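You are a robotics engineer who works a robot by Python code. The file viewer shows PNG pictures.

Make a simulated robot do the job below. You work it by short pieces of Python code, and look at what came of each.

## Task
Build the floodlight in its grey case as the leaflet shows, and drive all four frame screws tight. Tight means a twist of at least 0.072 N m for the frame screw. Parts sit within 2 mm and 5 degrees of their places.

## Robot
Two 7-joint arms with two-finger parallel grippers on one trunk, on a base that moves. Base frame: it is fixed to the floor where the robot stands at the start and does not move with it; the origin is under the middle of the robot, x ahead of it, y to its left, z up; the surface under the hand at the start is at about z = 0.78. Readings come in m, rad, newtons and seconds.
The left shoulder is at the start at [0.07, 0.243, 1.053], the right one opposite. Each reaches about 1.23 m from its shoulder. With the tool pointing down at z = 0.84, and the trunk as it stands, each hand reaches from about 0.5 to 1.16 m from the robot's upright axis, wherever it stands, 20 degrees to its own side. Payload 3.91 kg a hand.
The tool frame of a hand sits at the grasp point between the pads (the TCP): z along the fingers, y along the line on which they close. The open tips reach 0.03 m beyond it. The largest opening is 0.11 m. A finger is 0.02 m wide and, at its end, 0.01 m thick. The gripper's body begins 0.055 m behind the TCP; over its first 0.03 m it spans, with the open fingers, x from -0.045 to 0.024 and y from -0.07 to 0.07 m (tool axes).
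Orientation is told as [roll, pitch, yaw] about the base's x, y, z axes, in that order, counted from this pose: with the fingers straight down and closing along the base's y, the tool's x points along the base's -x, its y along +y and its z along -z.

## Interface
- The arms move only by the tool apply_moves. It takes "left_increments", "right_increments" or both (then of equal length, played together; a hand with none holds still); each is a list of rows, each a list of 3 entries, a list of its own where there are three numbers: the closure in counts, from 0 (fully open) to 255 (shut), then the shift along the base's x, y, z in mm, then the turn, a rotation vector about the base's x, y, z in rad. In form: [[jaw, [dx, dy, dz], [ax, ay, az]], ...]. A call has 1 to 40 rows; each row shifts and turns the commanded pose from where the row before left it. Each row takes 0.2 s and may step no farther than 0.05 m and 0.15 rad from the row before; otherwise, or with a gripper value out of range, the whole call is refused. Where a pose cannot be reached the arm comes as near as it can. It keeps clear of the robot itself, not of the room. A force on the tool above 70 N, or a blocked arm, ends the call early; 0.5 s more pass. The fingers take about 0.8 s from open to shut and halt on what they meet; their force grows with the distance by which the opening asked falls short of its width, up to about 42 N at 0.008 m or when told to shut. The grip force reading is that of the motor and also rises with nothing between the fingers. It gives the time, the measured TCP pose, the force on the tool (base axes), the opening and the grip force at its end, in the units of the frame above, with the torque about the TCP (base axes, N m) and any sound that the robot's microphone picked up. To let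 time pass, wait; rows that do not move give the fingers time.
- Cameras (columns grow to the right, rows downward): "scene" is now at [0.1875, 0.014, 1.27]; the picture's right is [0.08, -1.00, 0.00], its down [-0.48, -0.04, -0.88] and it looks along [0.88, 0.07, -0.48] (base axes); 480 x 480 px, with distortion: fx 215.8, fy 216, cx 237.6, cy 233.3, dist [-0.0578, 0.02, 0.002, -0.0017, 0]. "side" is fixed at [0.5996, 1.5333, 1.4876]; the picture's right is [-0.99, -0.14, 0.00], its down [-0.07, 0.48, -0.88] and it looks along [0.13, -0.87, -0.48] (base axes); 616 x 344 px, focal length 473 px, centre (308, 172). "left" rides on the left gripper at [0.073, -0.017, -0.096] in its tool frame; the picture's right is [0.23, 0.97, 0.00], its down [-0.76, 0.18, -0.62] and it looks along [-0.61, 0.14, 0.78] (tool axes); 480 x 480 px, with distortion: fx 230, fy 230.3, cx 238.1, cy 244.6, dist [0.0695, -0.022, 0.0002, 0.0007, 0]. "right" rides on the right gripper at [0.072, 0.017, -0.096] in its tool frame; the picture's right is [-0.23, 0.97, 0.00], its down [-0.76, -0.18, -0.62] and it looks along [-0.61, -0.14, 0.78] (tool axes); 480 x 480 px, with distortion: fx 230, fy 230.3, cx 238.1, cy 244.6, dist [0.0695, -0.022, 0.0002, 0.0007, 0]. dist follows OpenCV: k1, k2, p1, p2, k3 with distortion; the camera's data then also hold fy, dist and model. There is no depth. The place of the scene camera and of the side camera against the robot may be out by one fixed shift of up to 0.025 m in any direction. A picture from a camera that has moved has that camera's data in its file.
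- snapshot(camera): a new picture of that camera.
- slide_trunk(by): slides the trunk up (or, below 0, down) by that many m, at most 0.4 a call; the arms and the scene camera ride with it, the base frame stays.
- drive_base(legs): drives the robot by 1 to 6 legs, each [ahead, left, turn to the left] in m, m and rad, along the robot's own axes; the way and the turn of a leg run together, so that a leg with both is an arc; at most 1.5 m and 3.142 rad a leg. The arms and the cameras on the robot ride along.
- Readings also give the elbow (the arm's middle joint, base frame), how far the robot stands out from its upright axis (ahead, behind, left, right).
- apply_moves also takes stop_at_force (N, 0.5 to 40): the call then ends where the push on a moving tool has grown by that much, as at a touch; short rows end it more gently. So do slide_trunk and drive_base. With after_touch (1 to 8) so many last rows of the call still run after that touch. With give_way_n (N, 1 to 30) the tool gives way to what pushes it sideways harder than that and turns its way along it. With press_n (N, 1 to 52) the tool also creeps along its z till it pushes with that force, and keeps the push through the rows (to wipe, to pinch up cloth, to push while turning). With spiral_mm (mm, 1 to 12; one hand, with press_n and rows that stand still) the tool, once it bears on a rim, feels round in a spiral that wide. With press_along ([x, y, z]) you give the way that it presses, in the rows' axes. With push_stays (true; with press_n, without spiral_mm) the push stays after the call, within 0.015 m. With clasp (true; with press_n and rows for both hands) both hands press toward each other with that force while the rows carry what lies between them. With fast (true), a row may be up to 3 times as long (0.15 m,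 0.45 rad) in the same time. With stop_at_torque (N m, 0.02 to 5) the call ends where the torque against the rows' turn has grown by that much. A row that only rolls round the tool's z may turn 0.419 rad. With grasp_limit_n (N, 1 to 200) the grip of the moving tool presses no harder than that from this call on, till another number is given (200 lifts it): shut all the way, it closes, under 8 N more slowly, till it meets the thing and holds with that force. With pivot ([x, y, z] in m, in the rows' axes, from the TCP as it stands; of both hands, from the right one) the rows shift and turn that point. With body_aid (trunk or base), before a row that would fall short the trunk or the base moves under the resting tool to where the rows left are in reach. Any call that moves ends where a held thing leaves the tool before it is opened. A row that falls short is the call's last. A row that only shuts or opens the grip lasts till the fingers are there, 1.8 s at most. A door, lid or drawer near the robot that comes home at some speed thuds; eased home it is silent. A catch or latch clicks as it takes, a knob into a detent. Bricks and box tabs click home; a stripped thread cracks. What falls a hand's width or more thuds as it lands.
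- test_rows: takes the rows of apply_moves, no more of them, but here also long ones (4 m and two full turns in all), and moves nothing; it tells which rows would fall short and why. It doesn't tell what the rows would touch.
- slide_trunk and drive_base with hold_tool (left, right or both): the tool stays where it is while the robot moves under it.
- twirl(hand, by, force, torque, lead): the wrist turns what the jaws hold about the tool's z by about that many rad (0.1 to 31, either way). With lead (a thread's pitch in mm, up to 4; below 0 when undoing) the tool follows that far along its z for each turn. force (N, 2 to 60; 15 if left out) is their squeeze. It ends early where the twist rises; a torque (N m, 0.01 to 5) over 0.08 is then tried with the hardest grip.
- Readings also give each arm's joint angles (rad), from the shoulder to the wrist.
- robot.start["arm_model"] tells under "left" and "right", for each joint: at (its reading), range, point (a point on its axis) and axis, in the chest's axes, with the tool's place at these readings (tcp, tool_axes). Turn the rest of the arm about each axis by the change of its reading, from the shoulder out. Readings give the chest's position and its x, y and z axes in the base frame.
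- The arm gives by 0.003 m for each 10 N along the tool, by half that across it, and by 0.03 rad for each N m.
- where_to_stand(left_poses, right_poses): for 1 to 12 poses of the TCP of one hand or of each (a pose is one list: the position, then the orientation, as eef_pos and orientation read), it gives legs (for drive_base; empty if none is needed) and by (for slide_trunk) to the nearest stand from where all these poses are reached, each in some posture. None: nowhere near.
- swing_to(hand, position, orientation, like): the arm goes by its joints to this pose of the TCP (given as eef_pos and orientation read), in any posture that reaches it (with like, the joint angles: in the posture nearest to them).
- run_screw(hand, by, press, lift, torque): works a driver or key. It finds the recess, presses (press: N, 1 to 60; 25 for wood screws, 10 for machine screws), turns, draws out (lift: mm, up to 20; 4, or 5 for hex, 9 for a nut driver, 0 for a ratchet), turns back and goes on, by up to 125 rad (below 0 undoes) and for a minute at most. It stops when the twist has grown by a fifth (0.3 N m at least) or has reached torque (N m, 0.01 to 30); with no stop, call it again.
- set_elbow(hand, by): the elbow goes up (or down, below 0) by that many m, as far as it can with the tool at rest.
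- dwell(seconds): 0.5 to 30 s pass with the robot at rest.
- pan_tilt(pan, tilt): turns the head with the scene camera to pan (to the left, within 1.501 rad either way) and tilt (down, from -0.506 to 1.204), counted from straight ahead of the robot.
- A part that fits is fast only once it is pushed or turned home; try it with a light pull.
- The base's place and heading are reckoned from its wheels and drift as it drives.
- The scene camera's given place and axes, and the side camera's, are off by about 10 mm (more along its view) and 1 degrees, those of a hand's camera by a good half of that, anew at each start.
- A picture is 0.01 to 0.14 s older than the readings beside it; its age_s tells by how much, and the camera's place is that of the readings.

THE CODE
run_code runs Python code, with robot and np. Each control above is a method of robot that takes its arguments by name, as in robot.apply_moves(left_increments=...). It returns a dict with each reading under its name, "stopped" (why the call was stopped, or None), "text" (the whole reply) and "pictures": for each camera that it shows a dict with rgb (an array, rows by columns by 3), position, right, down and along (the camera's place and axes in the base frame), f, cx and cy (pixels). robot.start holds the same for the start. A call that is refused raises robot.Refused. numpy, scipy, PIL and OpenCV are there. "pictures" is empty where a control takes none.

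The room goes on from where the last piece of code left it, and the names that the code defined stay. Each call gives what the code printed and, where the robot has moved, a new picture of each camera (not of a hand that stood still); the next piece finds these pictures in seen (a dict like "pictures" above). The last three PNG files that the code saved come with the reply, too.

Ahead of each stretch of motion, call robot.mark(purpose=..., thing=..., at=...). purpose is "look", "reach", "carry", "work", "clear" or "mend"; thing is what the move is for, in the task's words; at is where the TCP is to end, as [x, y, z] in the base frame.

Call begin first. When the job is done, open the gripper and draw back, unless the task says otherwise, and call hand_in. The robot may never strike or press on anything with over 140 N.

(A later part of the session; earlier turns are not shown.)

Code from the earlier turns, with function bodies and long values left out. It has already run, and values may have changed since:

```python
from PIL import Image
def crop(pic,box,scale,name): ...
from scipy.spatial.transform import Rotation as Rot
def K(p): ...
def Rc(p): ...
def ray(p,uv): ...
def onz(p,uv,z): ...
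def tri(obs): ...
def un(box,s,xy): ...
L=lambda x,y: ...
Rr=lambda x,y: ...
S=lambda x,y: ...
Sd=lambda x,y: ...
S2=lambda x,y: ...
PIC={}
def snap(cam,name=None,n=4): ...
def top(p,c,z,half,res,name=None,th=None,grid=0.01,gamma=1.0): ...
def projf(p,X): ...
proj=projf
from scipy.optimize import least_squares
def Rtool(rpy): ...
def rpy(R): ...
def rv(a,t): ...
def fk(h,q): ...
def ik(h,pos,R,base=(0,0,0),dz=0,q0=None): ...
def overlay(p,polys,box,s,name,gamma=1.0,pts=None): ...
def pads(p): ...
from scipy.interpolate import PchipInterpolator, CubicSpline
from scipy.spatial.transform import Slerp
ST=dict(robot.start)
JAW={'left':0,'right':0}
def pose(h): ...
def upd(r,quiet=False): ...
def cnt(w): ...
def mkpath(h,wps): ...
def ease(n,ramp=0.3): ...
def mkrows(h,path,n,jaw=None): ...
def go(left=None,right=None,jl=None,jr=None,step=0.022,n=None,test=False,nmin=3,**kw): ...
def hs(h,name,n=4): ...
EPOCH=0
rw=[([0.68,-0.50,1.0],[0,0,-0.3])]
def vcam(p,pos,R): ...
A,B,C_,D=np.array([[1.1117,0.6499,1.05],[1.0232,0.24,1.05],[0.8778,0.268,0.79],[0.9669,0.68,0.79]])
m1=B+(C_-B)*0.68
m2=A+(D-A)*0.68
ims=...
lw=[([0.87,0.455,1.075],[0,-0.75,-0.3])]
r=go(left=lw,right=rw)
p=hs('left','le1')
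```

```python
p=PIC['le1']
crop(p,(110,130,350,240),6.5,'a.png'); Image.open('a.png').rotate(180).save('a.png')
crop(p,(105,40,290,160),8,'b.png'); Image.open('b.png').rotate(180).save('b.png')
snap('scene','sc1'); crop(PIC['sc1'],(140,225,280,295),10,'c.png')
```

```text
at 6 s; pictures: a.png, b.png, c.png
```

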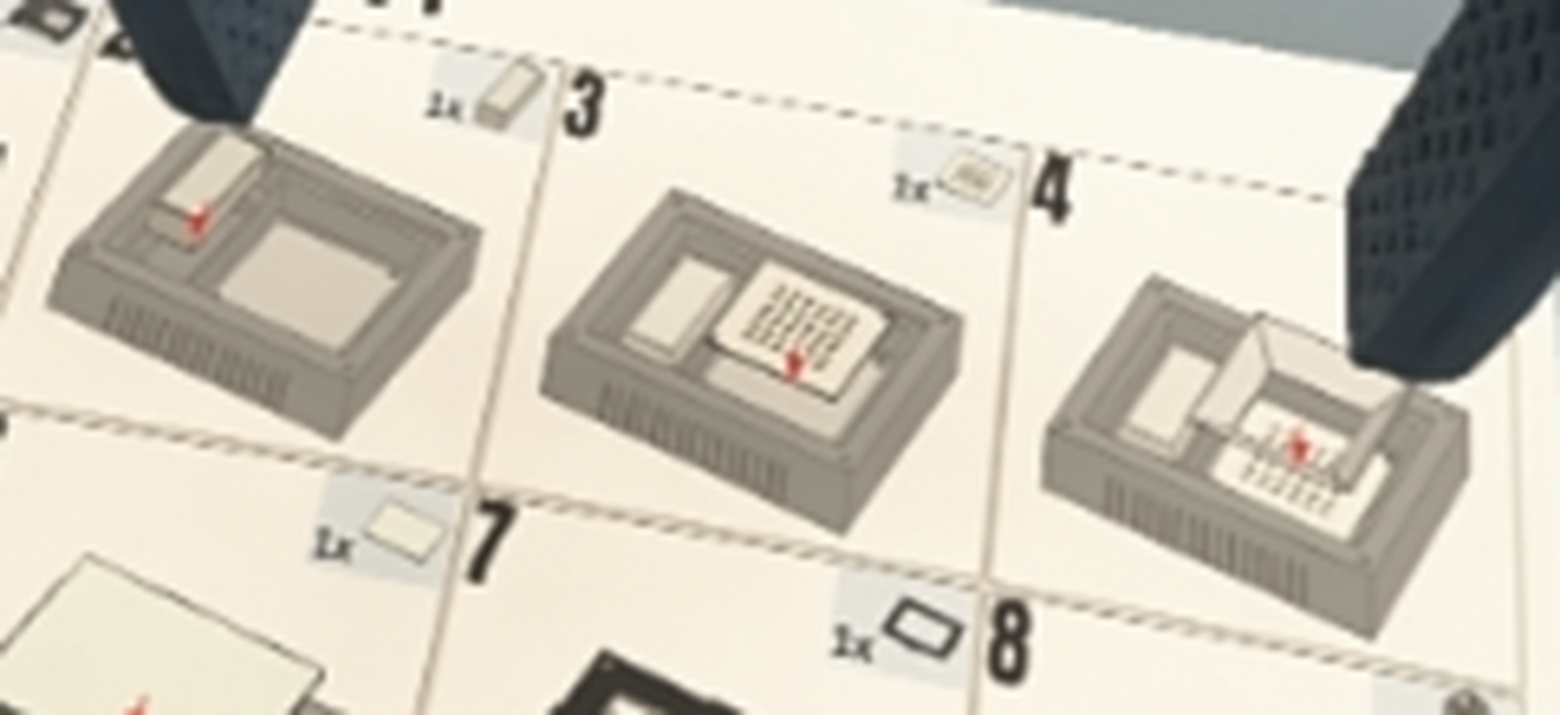

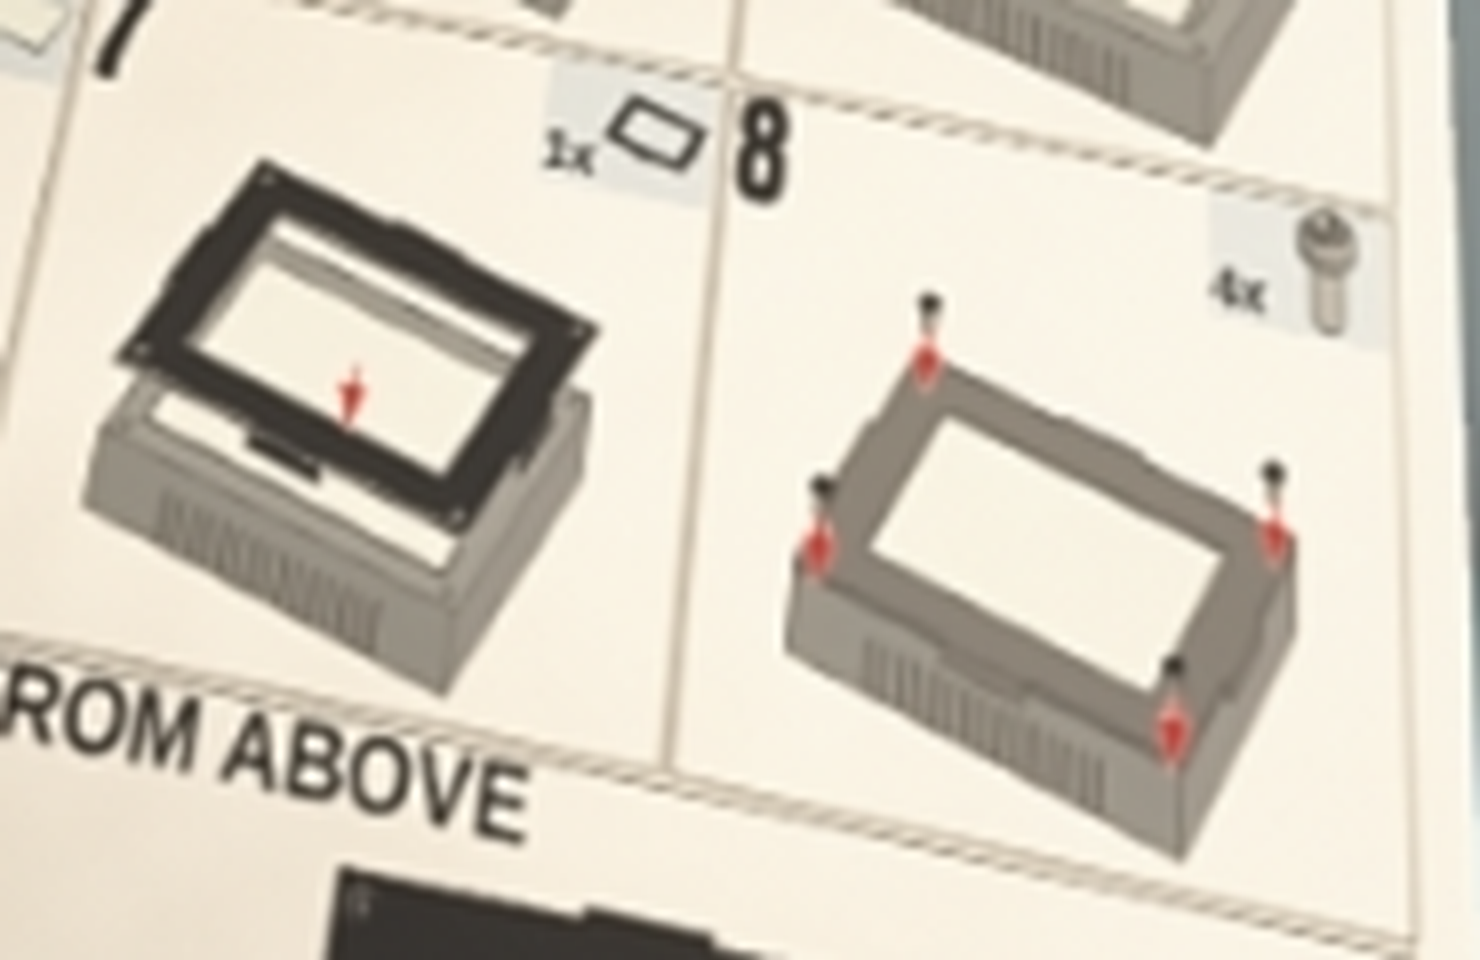

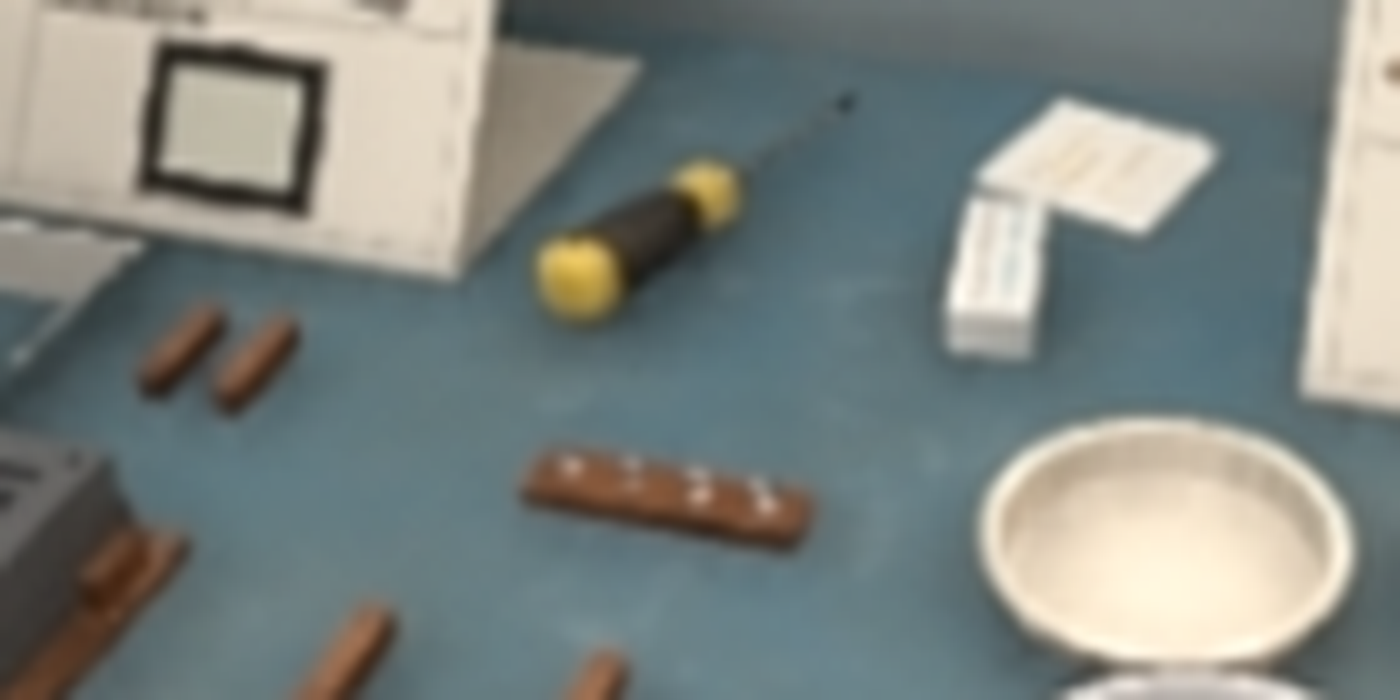

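```python
robot.mark(purpose="reach",thing="LED driver",at=[0.885,0.06,0.82])
go(left=[([0.82,0.26,0.98],[0,-0.15,-0.9])])
hs('left','le2')
go(left=[([0.84,0.15,0.94],[0,-0.05,-1.3]),([0.885,0.06,0.89],[0,0,-1.585])])
hs('left','le3')
crop(PIC['le2'],(0,0,480,330),3,'a.png');crop(PIC['le3'],(0,0,480,330),3,'b.png')
```

```text
time: 9.2 | left_eef_pos: [0.8209, 0.2597, 0.9791] | left_orientation: [0.004, -0.155, -0.901] | left_ft_force: [-0.1, 0.1, -0.2] | left_ft_torque: [-0.03, -0.01, -0.04] | left_width: 0.1099 | left_grasp_force: 0.1 | right_eef_pos: [0.679, -0.5018, 1.0006] | right_orientation: [0.003, 0.001, -0.303] | right_ft_force: [-0.5, -0.7, 0.3] | right_ft_torque: [0.0, -0.01, -0.03] | right_width: 0.1103 | right_grasp_force: 0.1
time: 11.9 | left_eef_pos: [0.8836, 0.0603, 0.8905] | left_orientation: [-0.005, 0.0, -1.585] | left_ft_force: [0.2, -0.7, -0.3] | left_ft_torque: [-0.05, -0.02, -0.02] | left_width: 0.1099 | left_grasp_force: 0.1 | right_eef_pos: [0.6789, -0.5018, 1.0008] | right_orientation: [0.003, 0.001, -0.303] | right_ft_force: [-0.4, 0.7, 0.9] | right_ft_torque: [0.0, 0.01, 0.01] | right_width: 0.1103 | right_grasp_force: 0.0
at 12 s; pictures: scene, left, side, a.png, b.png
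```

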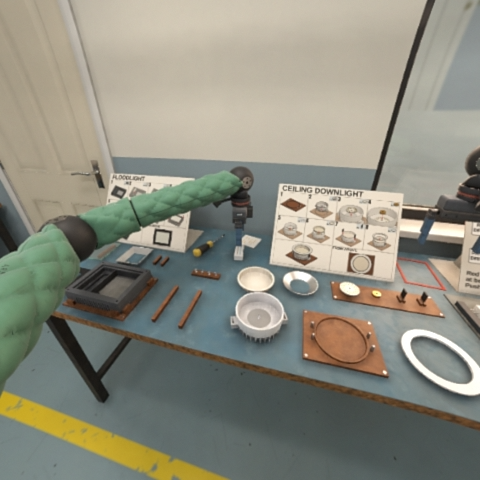

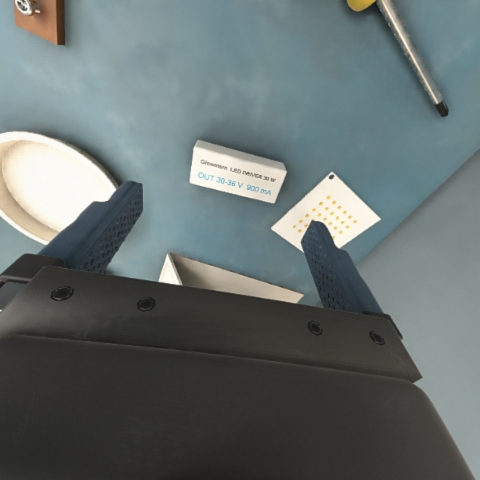

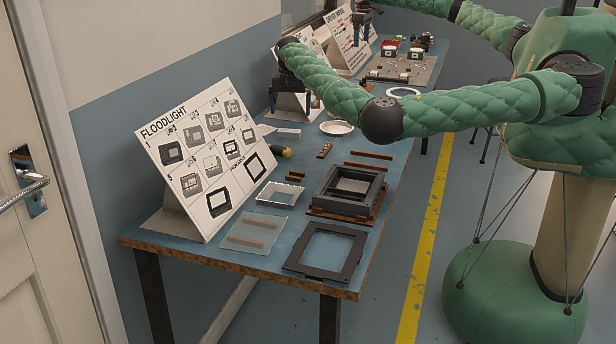

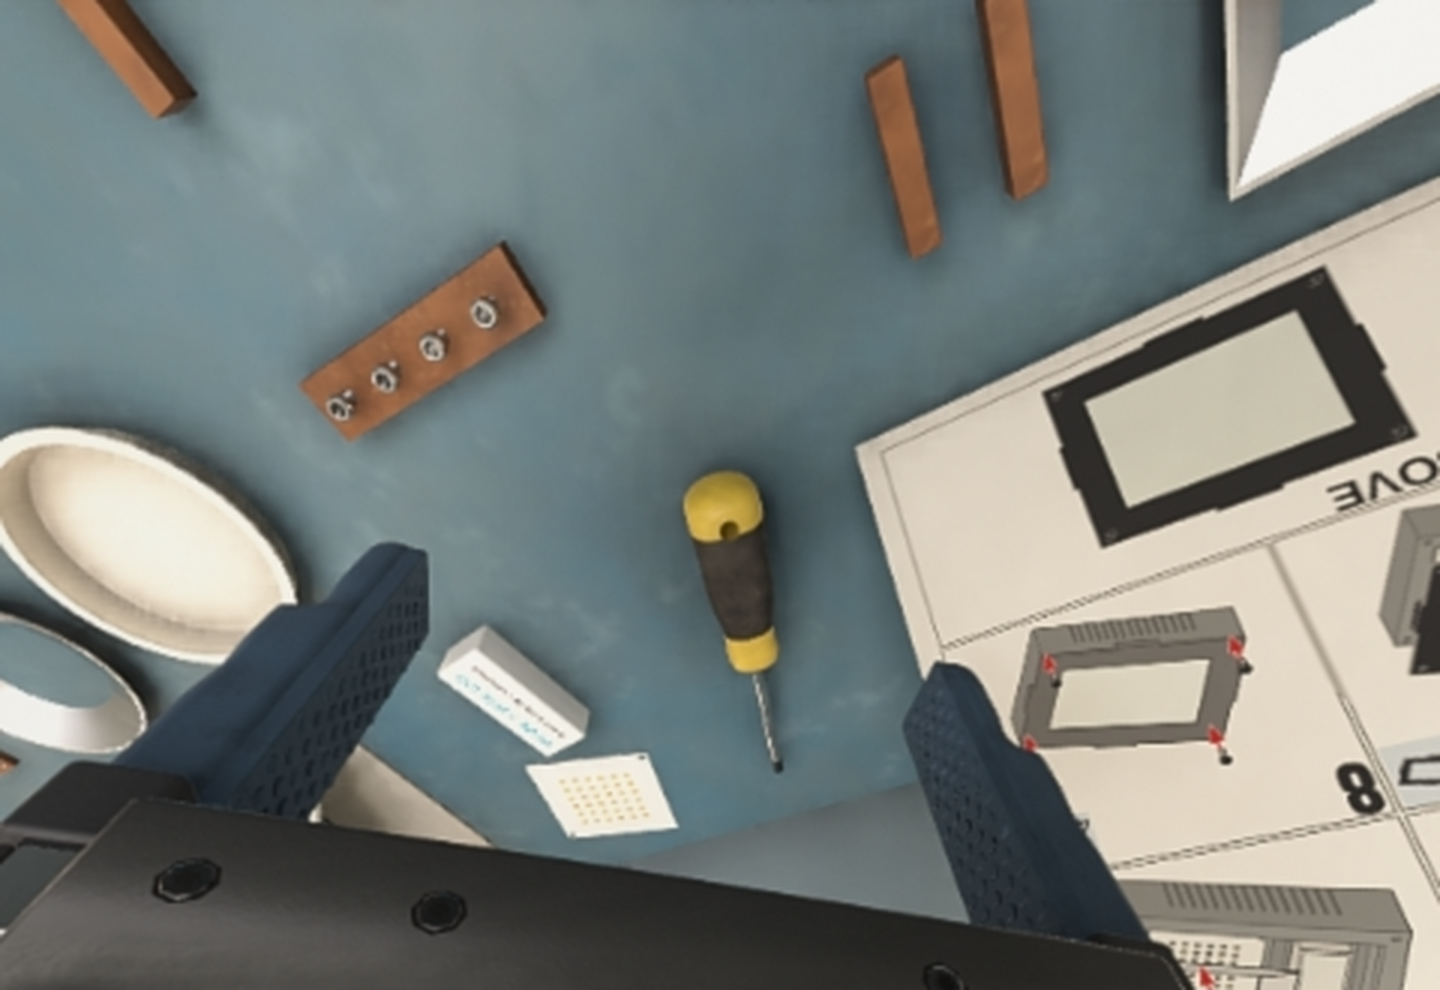

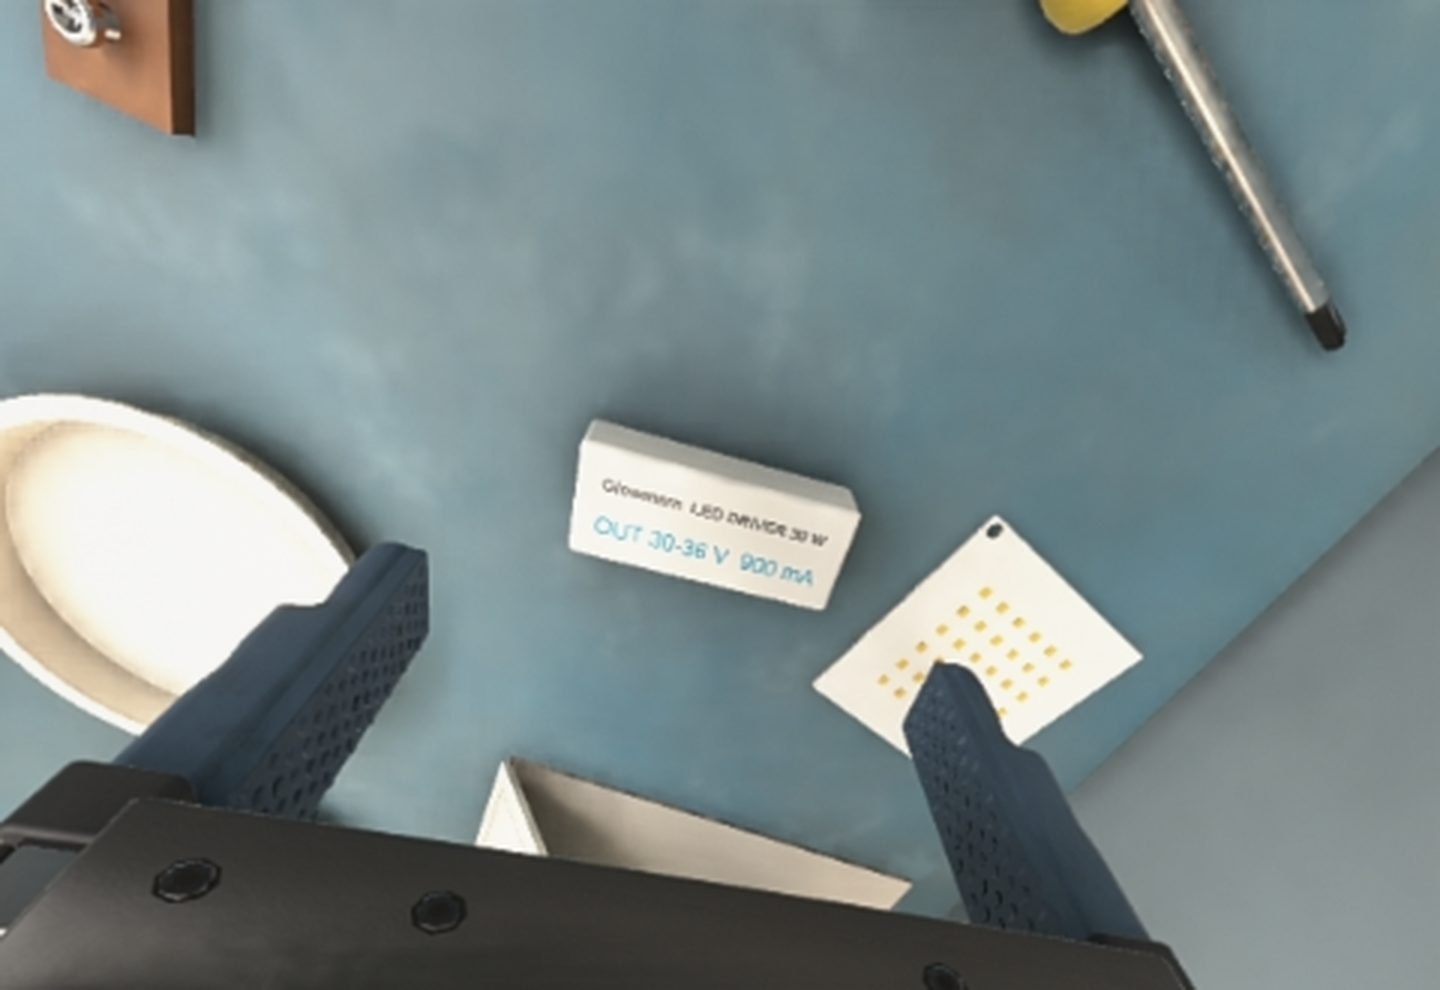

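```python
OBS=[]
def add(pic,f,d,sig=0.5):
    for k,v in d.items(): OBS.append((pic,k,np.array(f(*v)),sig))
T3=lambda x,y:(x/3-.5,y/3-.5)
add('le2',T3,dict(dA=(472,646),dB=(438,672),dC=(550,756),dD=(585,735),dAb=(486,625),dDb=(589,712),b1=(526,765),b2=(647,753),b3=(678,828),b4=(569,838),h1=(301,384),h2=(351,441),h3=(545,320),h4=(500,243),s1=(340,407),s2=(385,378),s3=(433,346),s4=(484,313),tip=(779,772),lbr=(856,447),fbr=(1043,393),fbl=(1325,265),ftl=(1418,437),ftr=(1102,548),itl=(1356,421),itr=(1129,508),k1=(1226,760),k2=(1247,668),k3=(1056,682),x1=(1272,543),x2=(943,648),r4=(1231,201),ri4=(1283,55)))
add('le3',T3,dict(dA=(582,441),dB=(568,547),dC=(824,611),dD=(861,515),dAb=(595,419),dDb=(851,489),b1=(812,684),b2=(996,514),b3=(1144,657),h1=(48,76),h2=(172,134),tip=(1336,350),l2bl=(506,759)))
add('le1',lambda x,y:(480-x/3.3-.5,300-y/3.3-.5),dict(ftl=(768,819),ftr=(1025,875),itl=(793,868),itr=(987,910),k1=(1010,589),k2=(966,664),k3=(1111,738),x1=(904,778),x2=(1211,853),tip=(1290,772),b3=(1438,768),b2=(1519,923),ltl=(262,85)))
add('le0',L,dict(fbr=(134,910),fbl=(279,954),ftr=(87,1017),lbr=(103,873),r4=(251,899),ri4=(296,861),c1=(132,181),c2=(628,441),c3=(492,741),c4=(85,579),f1=(769,458),f2=(1100,625),f4=(621,730),g1=(579,833),g4=(511,984),g3=(745,1045),r1=(294,745),r2=(476,806),r3=(415,947),tc=(1168,565)))
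add('le0',lambda x,y:un((20,160),3.6,(x,y)),dict(h3=(124,58),h4=(124,9),s4=(78,33),s3=(17,12)))
add('si0',Sd,dict(c1=(1089,196),c2=(1004,386),c3=(694,331),c4=(810,152),f1=(993,556),f2=(875,838),f4=(671,495),g1=(529,458),g4=(264,422),g3=(110,641),r1=(630,284),r2=(560,392),r3=(332,353),r4=(417,250),tc=(950,917),lbr=(468,143),fbr=(402,180),fbl=(328,260),ftl=(260,128),ftr=(337,70),h3=(698,97),h4=(743,101)),0.6)
add('si0',lambda x,y:un((125,70),6,(x,y)),dict(ltl=(54,368)),0.6)
add('si0',lambda x,y:un((250,10),6,(x,y)),dict(dA=(297,738),dB=(306,716),dC=(177,708),dD=(162,730),l2bl=(366,677),b1=(168,711)),0.8)
add('ri0',Rr,dict(b1=(172,859),b2=(374,895),b3=(301,1040),b4=(118,1008),dB=(248,648),dA=(354,629),dD=(368,835),dC=(279,850),dAb=(344,604),s1=(537,204),s2=(637,196),s3=(738,188),s4=(841,180),h1=(478,143),h2=(462,254),h3=(862,226),h4=(897,111)),0.6)
add('ri0',lambda x,y:un((100,160),4.5,(x,y)),dict(l2bl=(480,173),tip=(1020,488)),0.6)
FING={'left':np.array([T3(427,551),T3(429,632),T3(937,661),T3(903,727)]),'right':np.array([un((100,160),4.5,q) for q in [(184,267),(246,371),(1035,83),(1033,219)]])}
MNT={}
for h,ns in (('left',['le0','le1','le2','le3']),('right',['ri0','ri1'])):
    ts=[PIC[n]['R'].T@(PIC[n]['position']-PIC[n]['tcp']) for n in ns]; rs=Rot.from_matrix([PIC[n]['R'].T@Rc(PIC[n]) for n in ns])
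    print(np.array(ts),(rs*rs.mean().inv()).as_rotvec()); MNT[h]=(np.mean(ts,0),rs.mean().as_matrix())
CAL={c:np.zeros(6) for c in ('left','right','side','scene')}
def setc(p,pos,R):
    q=dict(p);q['position']=pos;q['right'],q['down'],q['along']=R.T;return q
def cal(p,c=None):
    p=PIC[p] if isinstance(p,str) else p
    c=CAL[p['cam']] if c is None else c;R=Rc(p)
    return setc(p,np.array(p['position'])+R@c[:3],R@Rot.from_rotvec(c[3:6]).as_matrix())
def BA(verbose=True):
    from collections import Counter
    cn=Counter(o[1] for o in OBS);names=[k for k in cn if cn[k]>1];ob=[o for o in OBS if cn[o[1]]>1]
    cams=['left','right','side'];pics=sorted(set(o[0] for o in ob))
    X0=np.array([tri([(cal(o[0]),o[2]) for o in ob if o[1]==k])[0] for k in names])
    by={n:([names.index(o[1]) for o in ob if o[0]==n],np.array([o[2] for o in ob if o[0]==n]),np.array([o[3] for o in ob if o[0]==n])) for n in pics}
    def f(x,rep=False):
        c=dict(zip(cams,x[:18].reshape(3,6)));fg=x[18:21];X=x[21:].reshape(-1,3);res=[]
        for n in pics:
            i,uv,s=by[n];e=proj(cal(n,c[PIC[n]['cam']]),X[i])-uv;res.append((e/s[:,None]).ravel())
            if rep: print(n,'rms',np.sqrt((e**2).mean()).round(2),[(names[a],b.round(1)) for a,b in zip(i,e) if abs(b).max()>0.9])
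        for h,n in (('left','le0'),('right','ri0')):
            q=cal(setc(PIC[n],*MNT[h]),c[h]);F=np.array([[a*(.01+fg[0]),b*(.055+fg[1]),.03+fg[2]] for b in (-1,1) for a in (1,-1)])
            e=proj(q,F)-FING[h];res.append(e.ravel()/0.6)
            if rep: print(h,'fing',e.ravel().round(1))
        for k in cams: res.append(c[k]/np.array([.008]*3+[.015]*3)/(2.5 if k=='side' else 1))
        res.append(fg/np.array([.001,.0005,.0015]))
        return np.concatenate(res)
    s=least_squares(f,np.r_[np.concatenate([CAL[k] for k in cams]),0,0,0,X0.ravel()],loss='soft_l1',x_scale=0.001)
    for k,v in zip(cams,s.x[:18].reshape(3,6)): CAL[k]=v
    f(s.x,True);sd=np.sqrt(np.diag(np.linalg.inv(s.jac.T@s.jac)));print(CAL,s.x[18:21],sd[:21])
    return dict(zip(names,s.x[21:].reshape(-1,3)))
PT=BA()
for k,v in PT.items(): print(k,v)
```

```text
[[ 0.0731 -0.0184 -0.0941]
 [ 0.073  -0.0188 -0.0952]
 [ 0.0714 -0.0181 -0.0947]
 [ 0.0715 -0.0168 -0.0952]] [[ 0.0022  0.0016  0.0003]
 [-0.0006 -0.0007  0.0002]
 [-0.0013 -0.0003  0.0001]
 [-0.0003 -0.0006 -0.0006]]
[[ 0.0732  0.0184 -0.0949]
 [ 0.0737  0.0177 -0.0955]] [[-0.0001 -0.0003  0.0009]
 [ 0.0001  0.0003 -0.0009]]
le0 rms 3.31 [('lbr', array([-21.8,  -6.5])), ('h4', array([0.7, 1.6]))]
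le1 rms 0.3 [('tip', array([-0.1, -1.3]))]
le2 rms 0.41 [('dB', array([-0.9, -0.2])), ('h1', array([-1.8,  0.2])), ('h2', array([-1.2,  0.1]))]
le3 rms 0.22 []
ri0 rms 0.28 []
si0 rms 0.35 [('ftl', array([-0. ,  1.9]))]
left fing [ 0.2  0.2  0.2 -0.2  0.   0.6  0.1 -0. ]
right fing [-0.2 -0.5  0.2  0.3  0.1  0.  -0.1  0.1]
{'left': array([ 0.0074, -0.0002, -0.0131, -0.0022,  0.0024, -0.0078]), 'right': array([ 0.0022, -0.0001,  0.0042,  0.0008, -0.0006, -0.0002]), 'side': array([ 0.0013,  0.0304,  0.0073,  0.0059, -0.0064, -0.0013]), 'scene': array([0., 0., 0., 0., 0., 0.])} [-0.0004  0.0015  0.0003] [0.0004 0.0008 0.0006 0.0018 0.002  0.0013 0.0005 0.0009 0.0007 0.0022 0.0028 0.0022 0.0065 0.0063 0.006  0.004  0.0047 0.0068 0.0002 0.0005 0.0012]
dA [0.8493 0.0796 0.8008]
dB [0.8485 0.0486 0.8002]
dC [0.9285 0.0469 0.8023]
dD [0.929  0.0779 0.8021]
dAb [0.8503 0.0805 0.7824]
dDb [0.9282 0.0787 0.7842]
b1 [0.9396 0.0069 0.782 ]
b2 [0.9752 0.0805 0.7826]
b3 [1.0474 0.0448 0.7848]
b4 [ 1.0132 -0.0305  0.783 ]
h1 [0.731  0.1228 0.7894]
h2 [0.7546 0.1185 0.7898]
h3 [0.7737 0.2166 0.7885]
h4 [0.7495 0.221  0.7869]
s1 [0.7459 0.1345 0.7977]
s2 [0.7503 0.1581 0.7978]
s3 [0.7545 0.1816 0.7982]
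s4 [0.759  0.2051 0.7982]
tip [1.0382 0.1388 0.7854]
lbr [0.884  0.2839 0.7861]
fbr [0.9023 0.3482 0.7984]
fbl [0.9181 0.4292 0.798 ]
ftl [0.9494 0.4228 0.8548]
ftr [0.9335 0.3419 0.8545]
itl [0.9429 0.4139 0.8442]
itr [0.93   0.3539 0.8463]
k1 [0.9729 0.3436 0.9232]
k2 [0.9627 0.3597 0.9014]
k3 [0.9472 0.3122 0.8909]
x1 [0.9482 0.3806 0.8716]
x2 [0.928  0.2845 0.8711]
r4 [0.8824 0.4104 0.7962]
ri4 [0.8596 0.4313 0.7855]
l2bl [ 0.8302 -0.0529  0.7861]
ltl [1.1128 0.6661 1.0452]
c1 [0.5693 0.3737 0.8287]
c2 [0.6013 0.5453 0.8299]
c3 [0.7338 0.5203 0.8294]
c4 [0.7022 0.3486 0.8288]
f1 [0.6019 0.6081 0.7895]
f2 [0.6345 0.7801 0.7889]
f4 [0.7347 0.5839 0.7888]
g1 [0.7949 0.5776 0.7967]
g4 [0.9123 0.5654 0.7958]
g3 [0.9287 0.7219 0.7966]
r1 [0.7774 0.4274 0.7959]
r2 [0.7925 0.5213 0.7942]
r3 [0.8981 0.5043 0.794 ]
tc [0.607  0.8011 0.7758]
at 12 s; pictures: none, as the robot has not moved
```

```python
OBS=[o for o in OBS if not (o[0],o[1]) in [('le0','lbr'),('le0','h4'),('si0','ftl'),('le2','h1')]]
from collections import Counter
from scipy.sparse import lil_matrix
DP={}
def base_cam(p,src):
    if src=='cam' or p['cam'] not in MNT: return p
    t,R=MNT[p['cam']];return setc(p,p['tcp']+p['R']@t,p['R']@R)
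def BA(src='cam',sp=0.0005,sr=0.001,sf=1e-5,rep=True,sfg=(.001,.0003,.001)):
    cn=Counter(o[1] for o in OBS);names=[k for k in cn if cn[k]>1];ob=[o for o in OBS if cn[o[1]]>1]
    cams=['left','right','side'];pics=sorted(set(o[0] for o in ob));npic=len(pics)
    X0=np.array([tri([(cal(o[0]),o[2]) for o in ob if o[1]==k])[0] for k in names])
    by={n:([names.index(o[1]) for o in ob if o[0]==n],np.array([o[2] for o in ob if o[0]==n]),np.array([o[3] for o in ob if o[0]==n])) for n in pics}
    def f(x,rep=False):
        c=dict(zip(cams,x[:18].reshape(3,6)));fg=x[18:21];df=dict(zip(cams,x[21:24]));dp=x[24:24+6*npic].reshape(-1,6);X=x[24+6*npic:].reshape(-1,3);res=[]
        def ff(q):
            q['fy']=q.get('fy',q['f'])*(1+df[q['cam']]);q['f']=q['f']*(1+df[q['cam']]);return q
        for j,n in enumerate(pics):
            i,uv,s=by[n];e=proj(ff(cal(base_cam(PIC[n],src),c[PIC[n]['cam']]+dp[j])),X[i])-uv;res.append((e/(0.6*s[:,None])).ravel())
            if rep: print(n,'rms',np.sqrt((e**2).mean()).round(2),dp[j]*1000,[(names[a],b.round(1)) for a,b in zip(i,e) if abs(b).max()>0.9])
        for h,n in (('left','le0'),('right','ri0')):
            q=ff(cal(setc(PIC[n],*MNT[h]),c[h]));F=np.array([[a*(.01+fg[0]),b*(.055+fg[1]),.03+fg[2]] for b in (-1,1) for a in (1,-1)])
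            e=proj(q,F)-FING[h];res.append(e.ravel()/0.4)
            if rep: print(h,'fing',e.ravel().round(1))
        for k in cams: res.append(c[k]/np.array([.008]*3+[.015]*3)/(2.5 if k=='side' else 1))
        res.append(fg/np.array(sfg));res.append(x[21:24]/sf);res.append((dp/np.array([sp]*3+[sr]*3)).ravel())
        return np.concatenate(res)
    s=least_squares(f,np.r_[np.concatenate([CAL[k] for k in cams]),np.zeros(6+6*npic),X0.ravel()],loss='soft_l1',f_scale=2,x_scale=0.001,max_nfev=30)
    for k,v in zip(cams,s.x[:18].reshape(3,6)): CAL[k]=v
    for j,n in enumerate(pics): DP[n]=s.x[24+6*j:30+6*j]
    f(s.x,rep);sd=np.sqrt(np.diag(np.linalg.inv(s.jac.T@s.jac)));print(src,sp,'cost',s.cost,CAL['left'],CAL['right'],'fg,df',s.x[18:24],'\n sd',sd[:12],sd[18:24])
    return dict(zip(names,s.x[24+6*npic:].reshape(-1,3)))
BA('tcp',1e-5,1e-5,rep=False);BA('cam',1e-5,1e-5,rep=False);BA('tcp',rep=False);BA('cam',sf=0.02,rep=False)
PT=BA('cam')
for k in 'dA dB dC dD dAb dDb b1 b2 b3 b4 c1 c2 c3 c4 g1 g4 g3'.split(): print(k,PT[k])
```

```text
tcp 1e-05 cost 73.98007584019946 [ 0.0075  0.001  -0.0131  0.0021  0.0019 -0.0047] [0.0018 0.0013 0.0041 0.0079 0.0014 0.0044] fg,df [-0.0005  0.0013 -0.0005  0.      0.      0.    ] 
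 sd [0.0002 0.0005 0.0003 0.001  0.0012 0.0007 0.0003 0.0006 0.0005 0.0014 0.0018 0.0013] [0.0001 0.0003 0.0008 0.     0.     0.    ]
cam 1e-05 cost 89.4841564001609 [ 0.0076  0.0002 -0.013  -0.002   0.0014 -0.0076] [ 0.0023  0.0003  0.0043  0.0015 -0.0013 -0.    ] fg,df [-0.0005  0.0012 -0.0004  0.      0.      0.    ] 
 sd [0.0002 0.0005 0.0003 0.001  0.0013 0.0008 0.0003 0.0006 0.0004 0.0014 0.0018 0.0013] [0.0001 0.0003 0.0008 0.     0.     0.    ]
tcp 0.0005 cost 56.913113888143926 [ 0.0075  0.0016 -0.0116  0.0042  0.0018 -0.0043] [ 0.0023  0.0015  0.0054  0.0078 -0.0016  0.0022] fg,df [-0.0006  0.0005 -0.0014 -0.      0.      0.    ] 
 sd [0.0003 0.0007 0.0009 0.002  0.0019 0.0014 0.0005 0.0008 0.0009 0.0029 0.0032 0.0019] [0.0001 0.0003 0.001  0.     0.     0.    ]
cam 0.0005 cost 57.07178881467981 [ 0.0071  0.0009 -0.0105  0.0007  0.0036 -0.0049] [ 0.0027  0.0007  0.0058  0.003  -0.0042 -0.0006] fg,df [-0.0006  0.0004 -0.0011 -0.0038  0.0001  0.0018] 
 sd [0.0004 0.0006 0.0012 0.0021 0.0022 0.0015 0.0007 0.0008 0.0014 0.0029 0.0042 0.0019] [0.0001 0.0003 0.001  0.0039 0.0071 0.0112]
le0 rms 0.19 [-0.1766  0.448   0.0503 -1.0533 -0.2011  0.1298] []
le1 rms 0.21 [ 0.1361 -0.1127 -0.3668  0.5928  0.0954  0.0703] []
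le2 rms 0.21 [-0.5123 -0.1043  0.1177  0.2376 -0.6261 -0.9129] []
le3 rms 0.14 [ 0.5377 -0.3095  0.0141  0.1601  0.6985  0.7013] []
ri0 rms 0.25 [-0.076   0.0001 -0.2836  0.0646 -0.0961 -0.012 ] []
si0 rms 0.23 [-0.0014  0.015   0.004   0.0034 -0.0034  0.0003] []
left fing [-0.   0.2  0.  -0.2 -0.1  0.3  0.1 -0.3]
right fing [-0.1 -0.4  0.3  0.4 -0.  -0.  -0.1  0.1]
cam 0.0005 cost 57.56576461150077 [ 0.0074  0.001  -0.0114  0.0007  0.0025 -0.005 ] [ 0.0028  0.0008  0.0056  0.0033 -0.0045 -0.0003] fg,df [-0.0006  0.0005 -0.0012 -0.      0.      0.    ] 
 sd [0.0003 0.0006 0.0009 0.0021 0.0019 0.0014 0.0005 0.0008 0.0009 0.0029 0.0032 0.0018] [0.0001 0.0003 0.001  0.     0.     0.    ]
dA [0.8502 0.0785 0.7991]
dB [0.8493 0.0474 0.7983]
dC [0.9297 0.0454 0.8003]
dD [0.9301 0.0765 0.8003]
dAb [0.8512 0.0794 0.7805]
dDb [0.9294 0.0774 0.7823]
b1 [0.9406 0.0053 0.7799]
b2 [0.9769 0.0789 0.7798]
b3 [1.0498 0.0426 0.7818]
b4 [ 1.0136 -0.0322  0.7812]
c1 [0.5706 0.3741 0.8273]
c2 [0.6031 0.5459 0.8288]
c3 [0.7355 0.5206 0.8283]
c4 [0.7035 0.3488 0.8275]
g1 [0.7968 0.5778 0.7955]
g4 [0.9142 0.5652 0.7945]
g3 [0.931  0.7218 0.7955]
at 12 s; pictures: none, as the robot has not moved
```

```python
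robot.mark(purpose="reach",thing="LED driver",at=[0.8898,0.062,0.8205])
go(left=[([0.8893,0.062,0.85],[0,0,-np.pi/2-0.025]),([0.8898,0.062,0.8205],None)],jl=cnt(0.098),n=6)
hs('left','le4')
def grip(h,w,lim=None,n=1,**kw):
    j=w if isinstance(w,int) else cnt(w)
    if lim: kw['grasp_limit_n']=lim
    r=robot.apply_moves(**{h+'_increments':[[j,[0,0,0],[0,0,0]]]*n},**kw);JAW[h]=j;return upd(r)
p=cal('le4')
overlay(p,pads(p)+[np.array([PT[k] for k in ('dA','dB','dC','dD','dA')])],(80,80,440,320),4,'a.png')
```

```text
time: 13.4 | left_eef_pos: [0.8913, 0.0609, 0.8195] | left_orientation: [0.001, 0.005, -1.594] | left_ft_force: [1.0, -1.0, 0.0] | left_ft_torque: [0.05, -0.04, 0.03] | left_width: 0.0982 | left_grasp_force: 0.2 | right_eef_pos: [0.679, -0.5018, 1.0005] | right_orientation: [0.003, 0.001, -0.303] | right_ft_force: [0.1, 0.3, -0.3] | right_ft_torque: [-0.01, 0.02, 0.01] | right_width: 0.1103 | right_grasp_force: 0.0
at 13 s; pictures: scene, left, side, a.png
```

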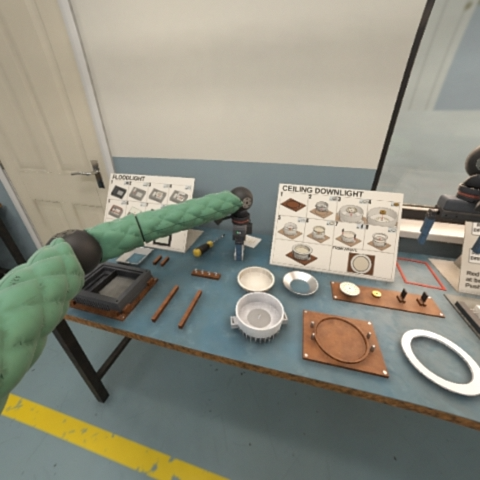

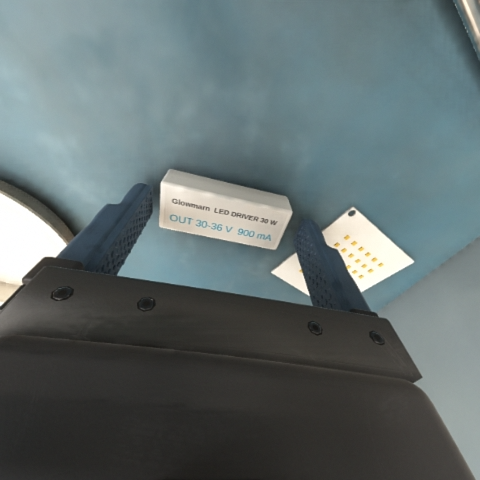

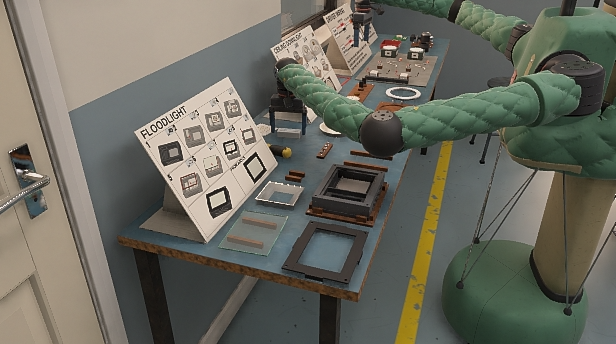

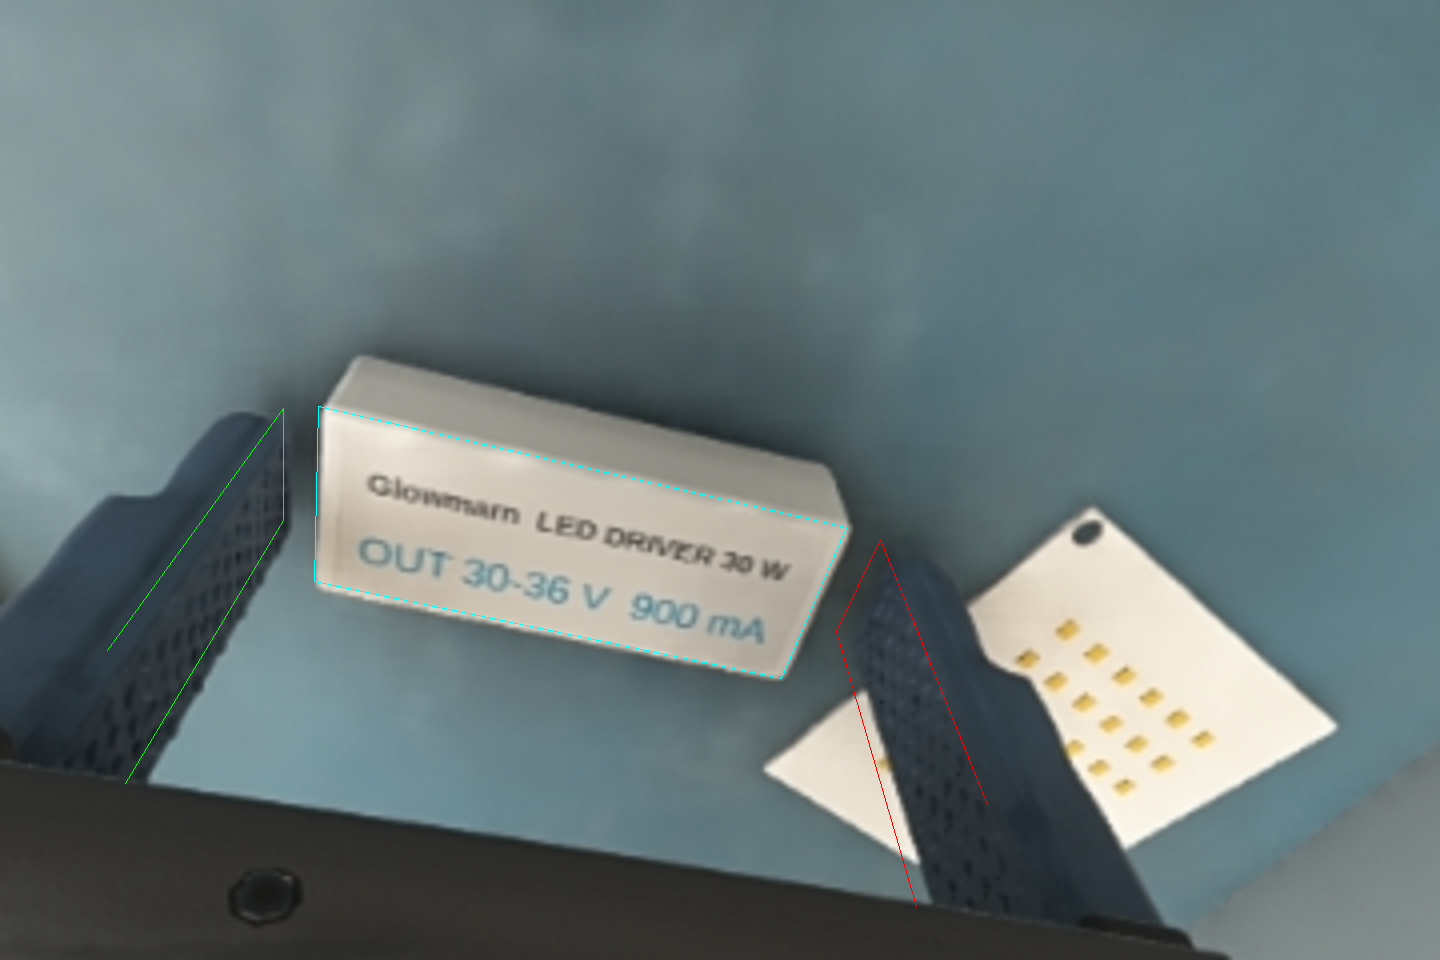

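```python
add('le4',lambda x,y:un((80,80),4,(x,y)),dict(dA=(323,405),dB=(315,587),dC=(785,683),dD=(852,525),dAb=(357,354),dDb=(828,466),b1=(762,769),b2=(1092,504),b3=(1339,726)))
grip('left',255,lim=20)
hs('left','le5')
CC=np.array([0.6532,0.4474,0.828]);CTH=np.radians(-10.65)
def cw(u,v,z=0): return CC+rv([0,0,1],CTH)@np.array([u,v,z])
robot.mark(purpose="carry",thing="LED driver",at=cw(0,0.05,0.01).tolist())
go(left=[([0.885,0.075,0.88],None),([0.80,0.24,0.94],[0,0,-1.66]),(cw(0.005,0.045,0.115),[0,0,CTH-np.pi/2])])
hs('left','le6')
crop(PIC['le6'],(0,0,480,330),3,'a.png')
```

```text
time: 15.2 | left_eef_pos: [0.8911, 0.0626, 0.8215] | left_orientation: [-0.001, 0.003, -1.594] | left_ft_force: [0.8, 0.1, 1.9] | left_mean force: [0.21, -0.04, 0.5] | left_ft_torque: [-0.04, 0.13, 0.03] | left_width: 0.0795 | left_grasp_force: 20.4 | right_eef_pos: [0.6791, -0.5018, 1.0005] | right_orientation: [0.003, 0.001, -0.303] | right_ft_force: [1.2, 0.1, 0.1] | right_mean force: [-0.1, 0.02, -0.02] | right_ft_torque: [-0.02, 0.0, -0.02] | right_width: 0.1103 | right_grasp_force: 0.1
time: 21.2 | left_eef_pos: [0.6658, 0.4907, 0.9422] | left_orientation: [0.001, -0.003, -1.754] | left_ft_force: [0.1, 0.4, -1.3] | left_ft_torque: [0.0, -0.01, 0.0] | left_width: 0.0791 | left_grasp_force: 19.9 | right_eef_pos: [0.6789, -0.5004, 0.9995] | right_orientation: [0.002, 0.001, -0.303] | right_ft_force: [1.0, 0.3, -0.1] | right_ft_torque: [0.03, -0.01, 0.01] | right_width: 0.1103 | right_grasp_force: 0.1
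at 21 s; pictures: scene, left, side, a.png
```

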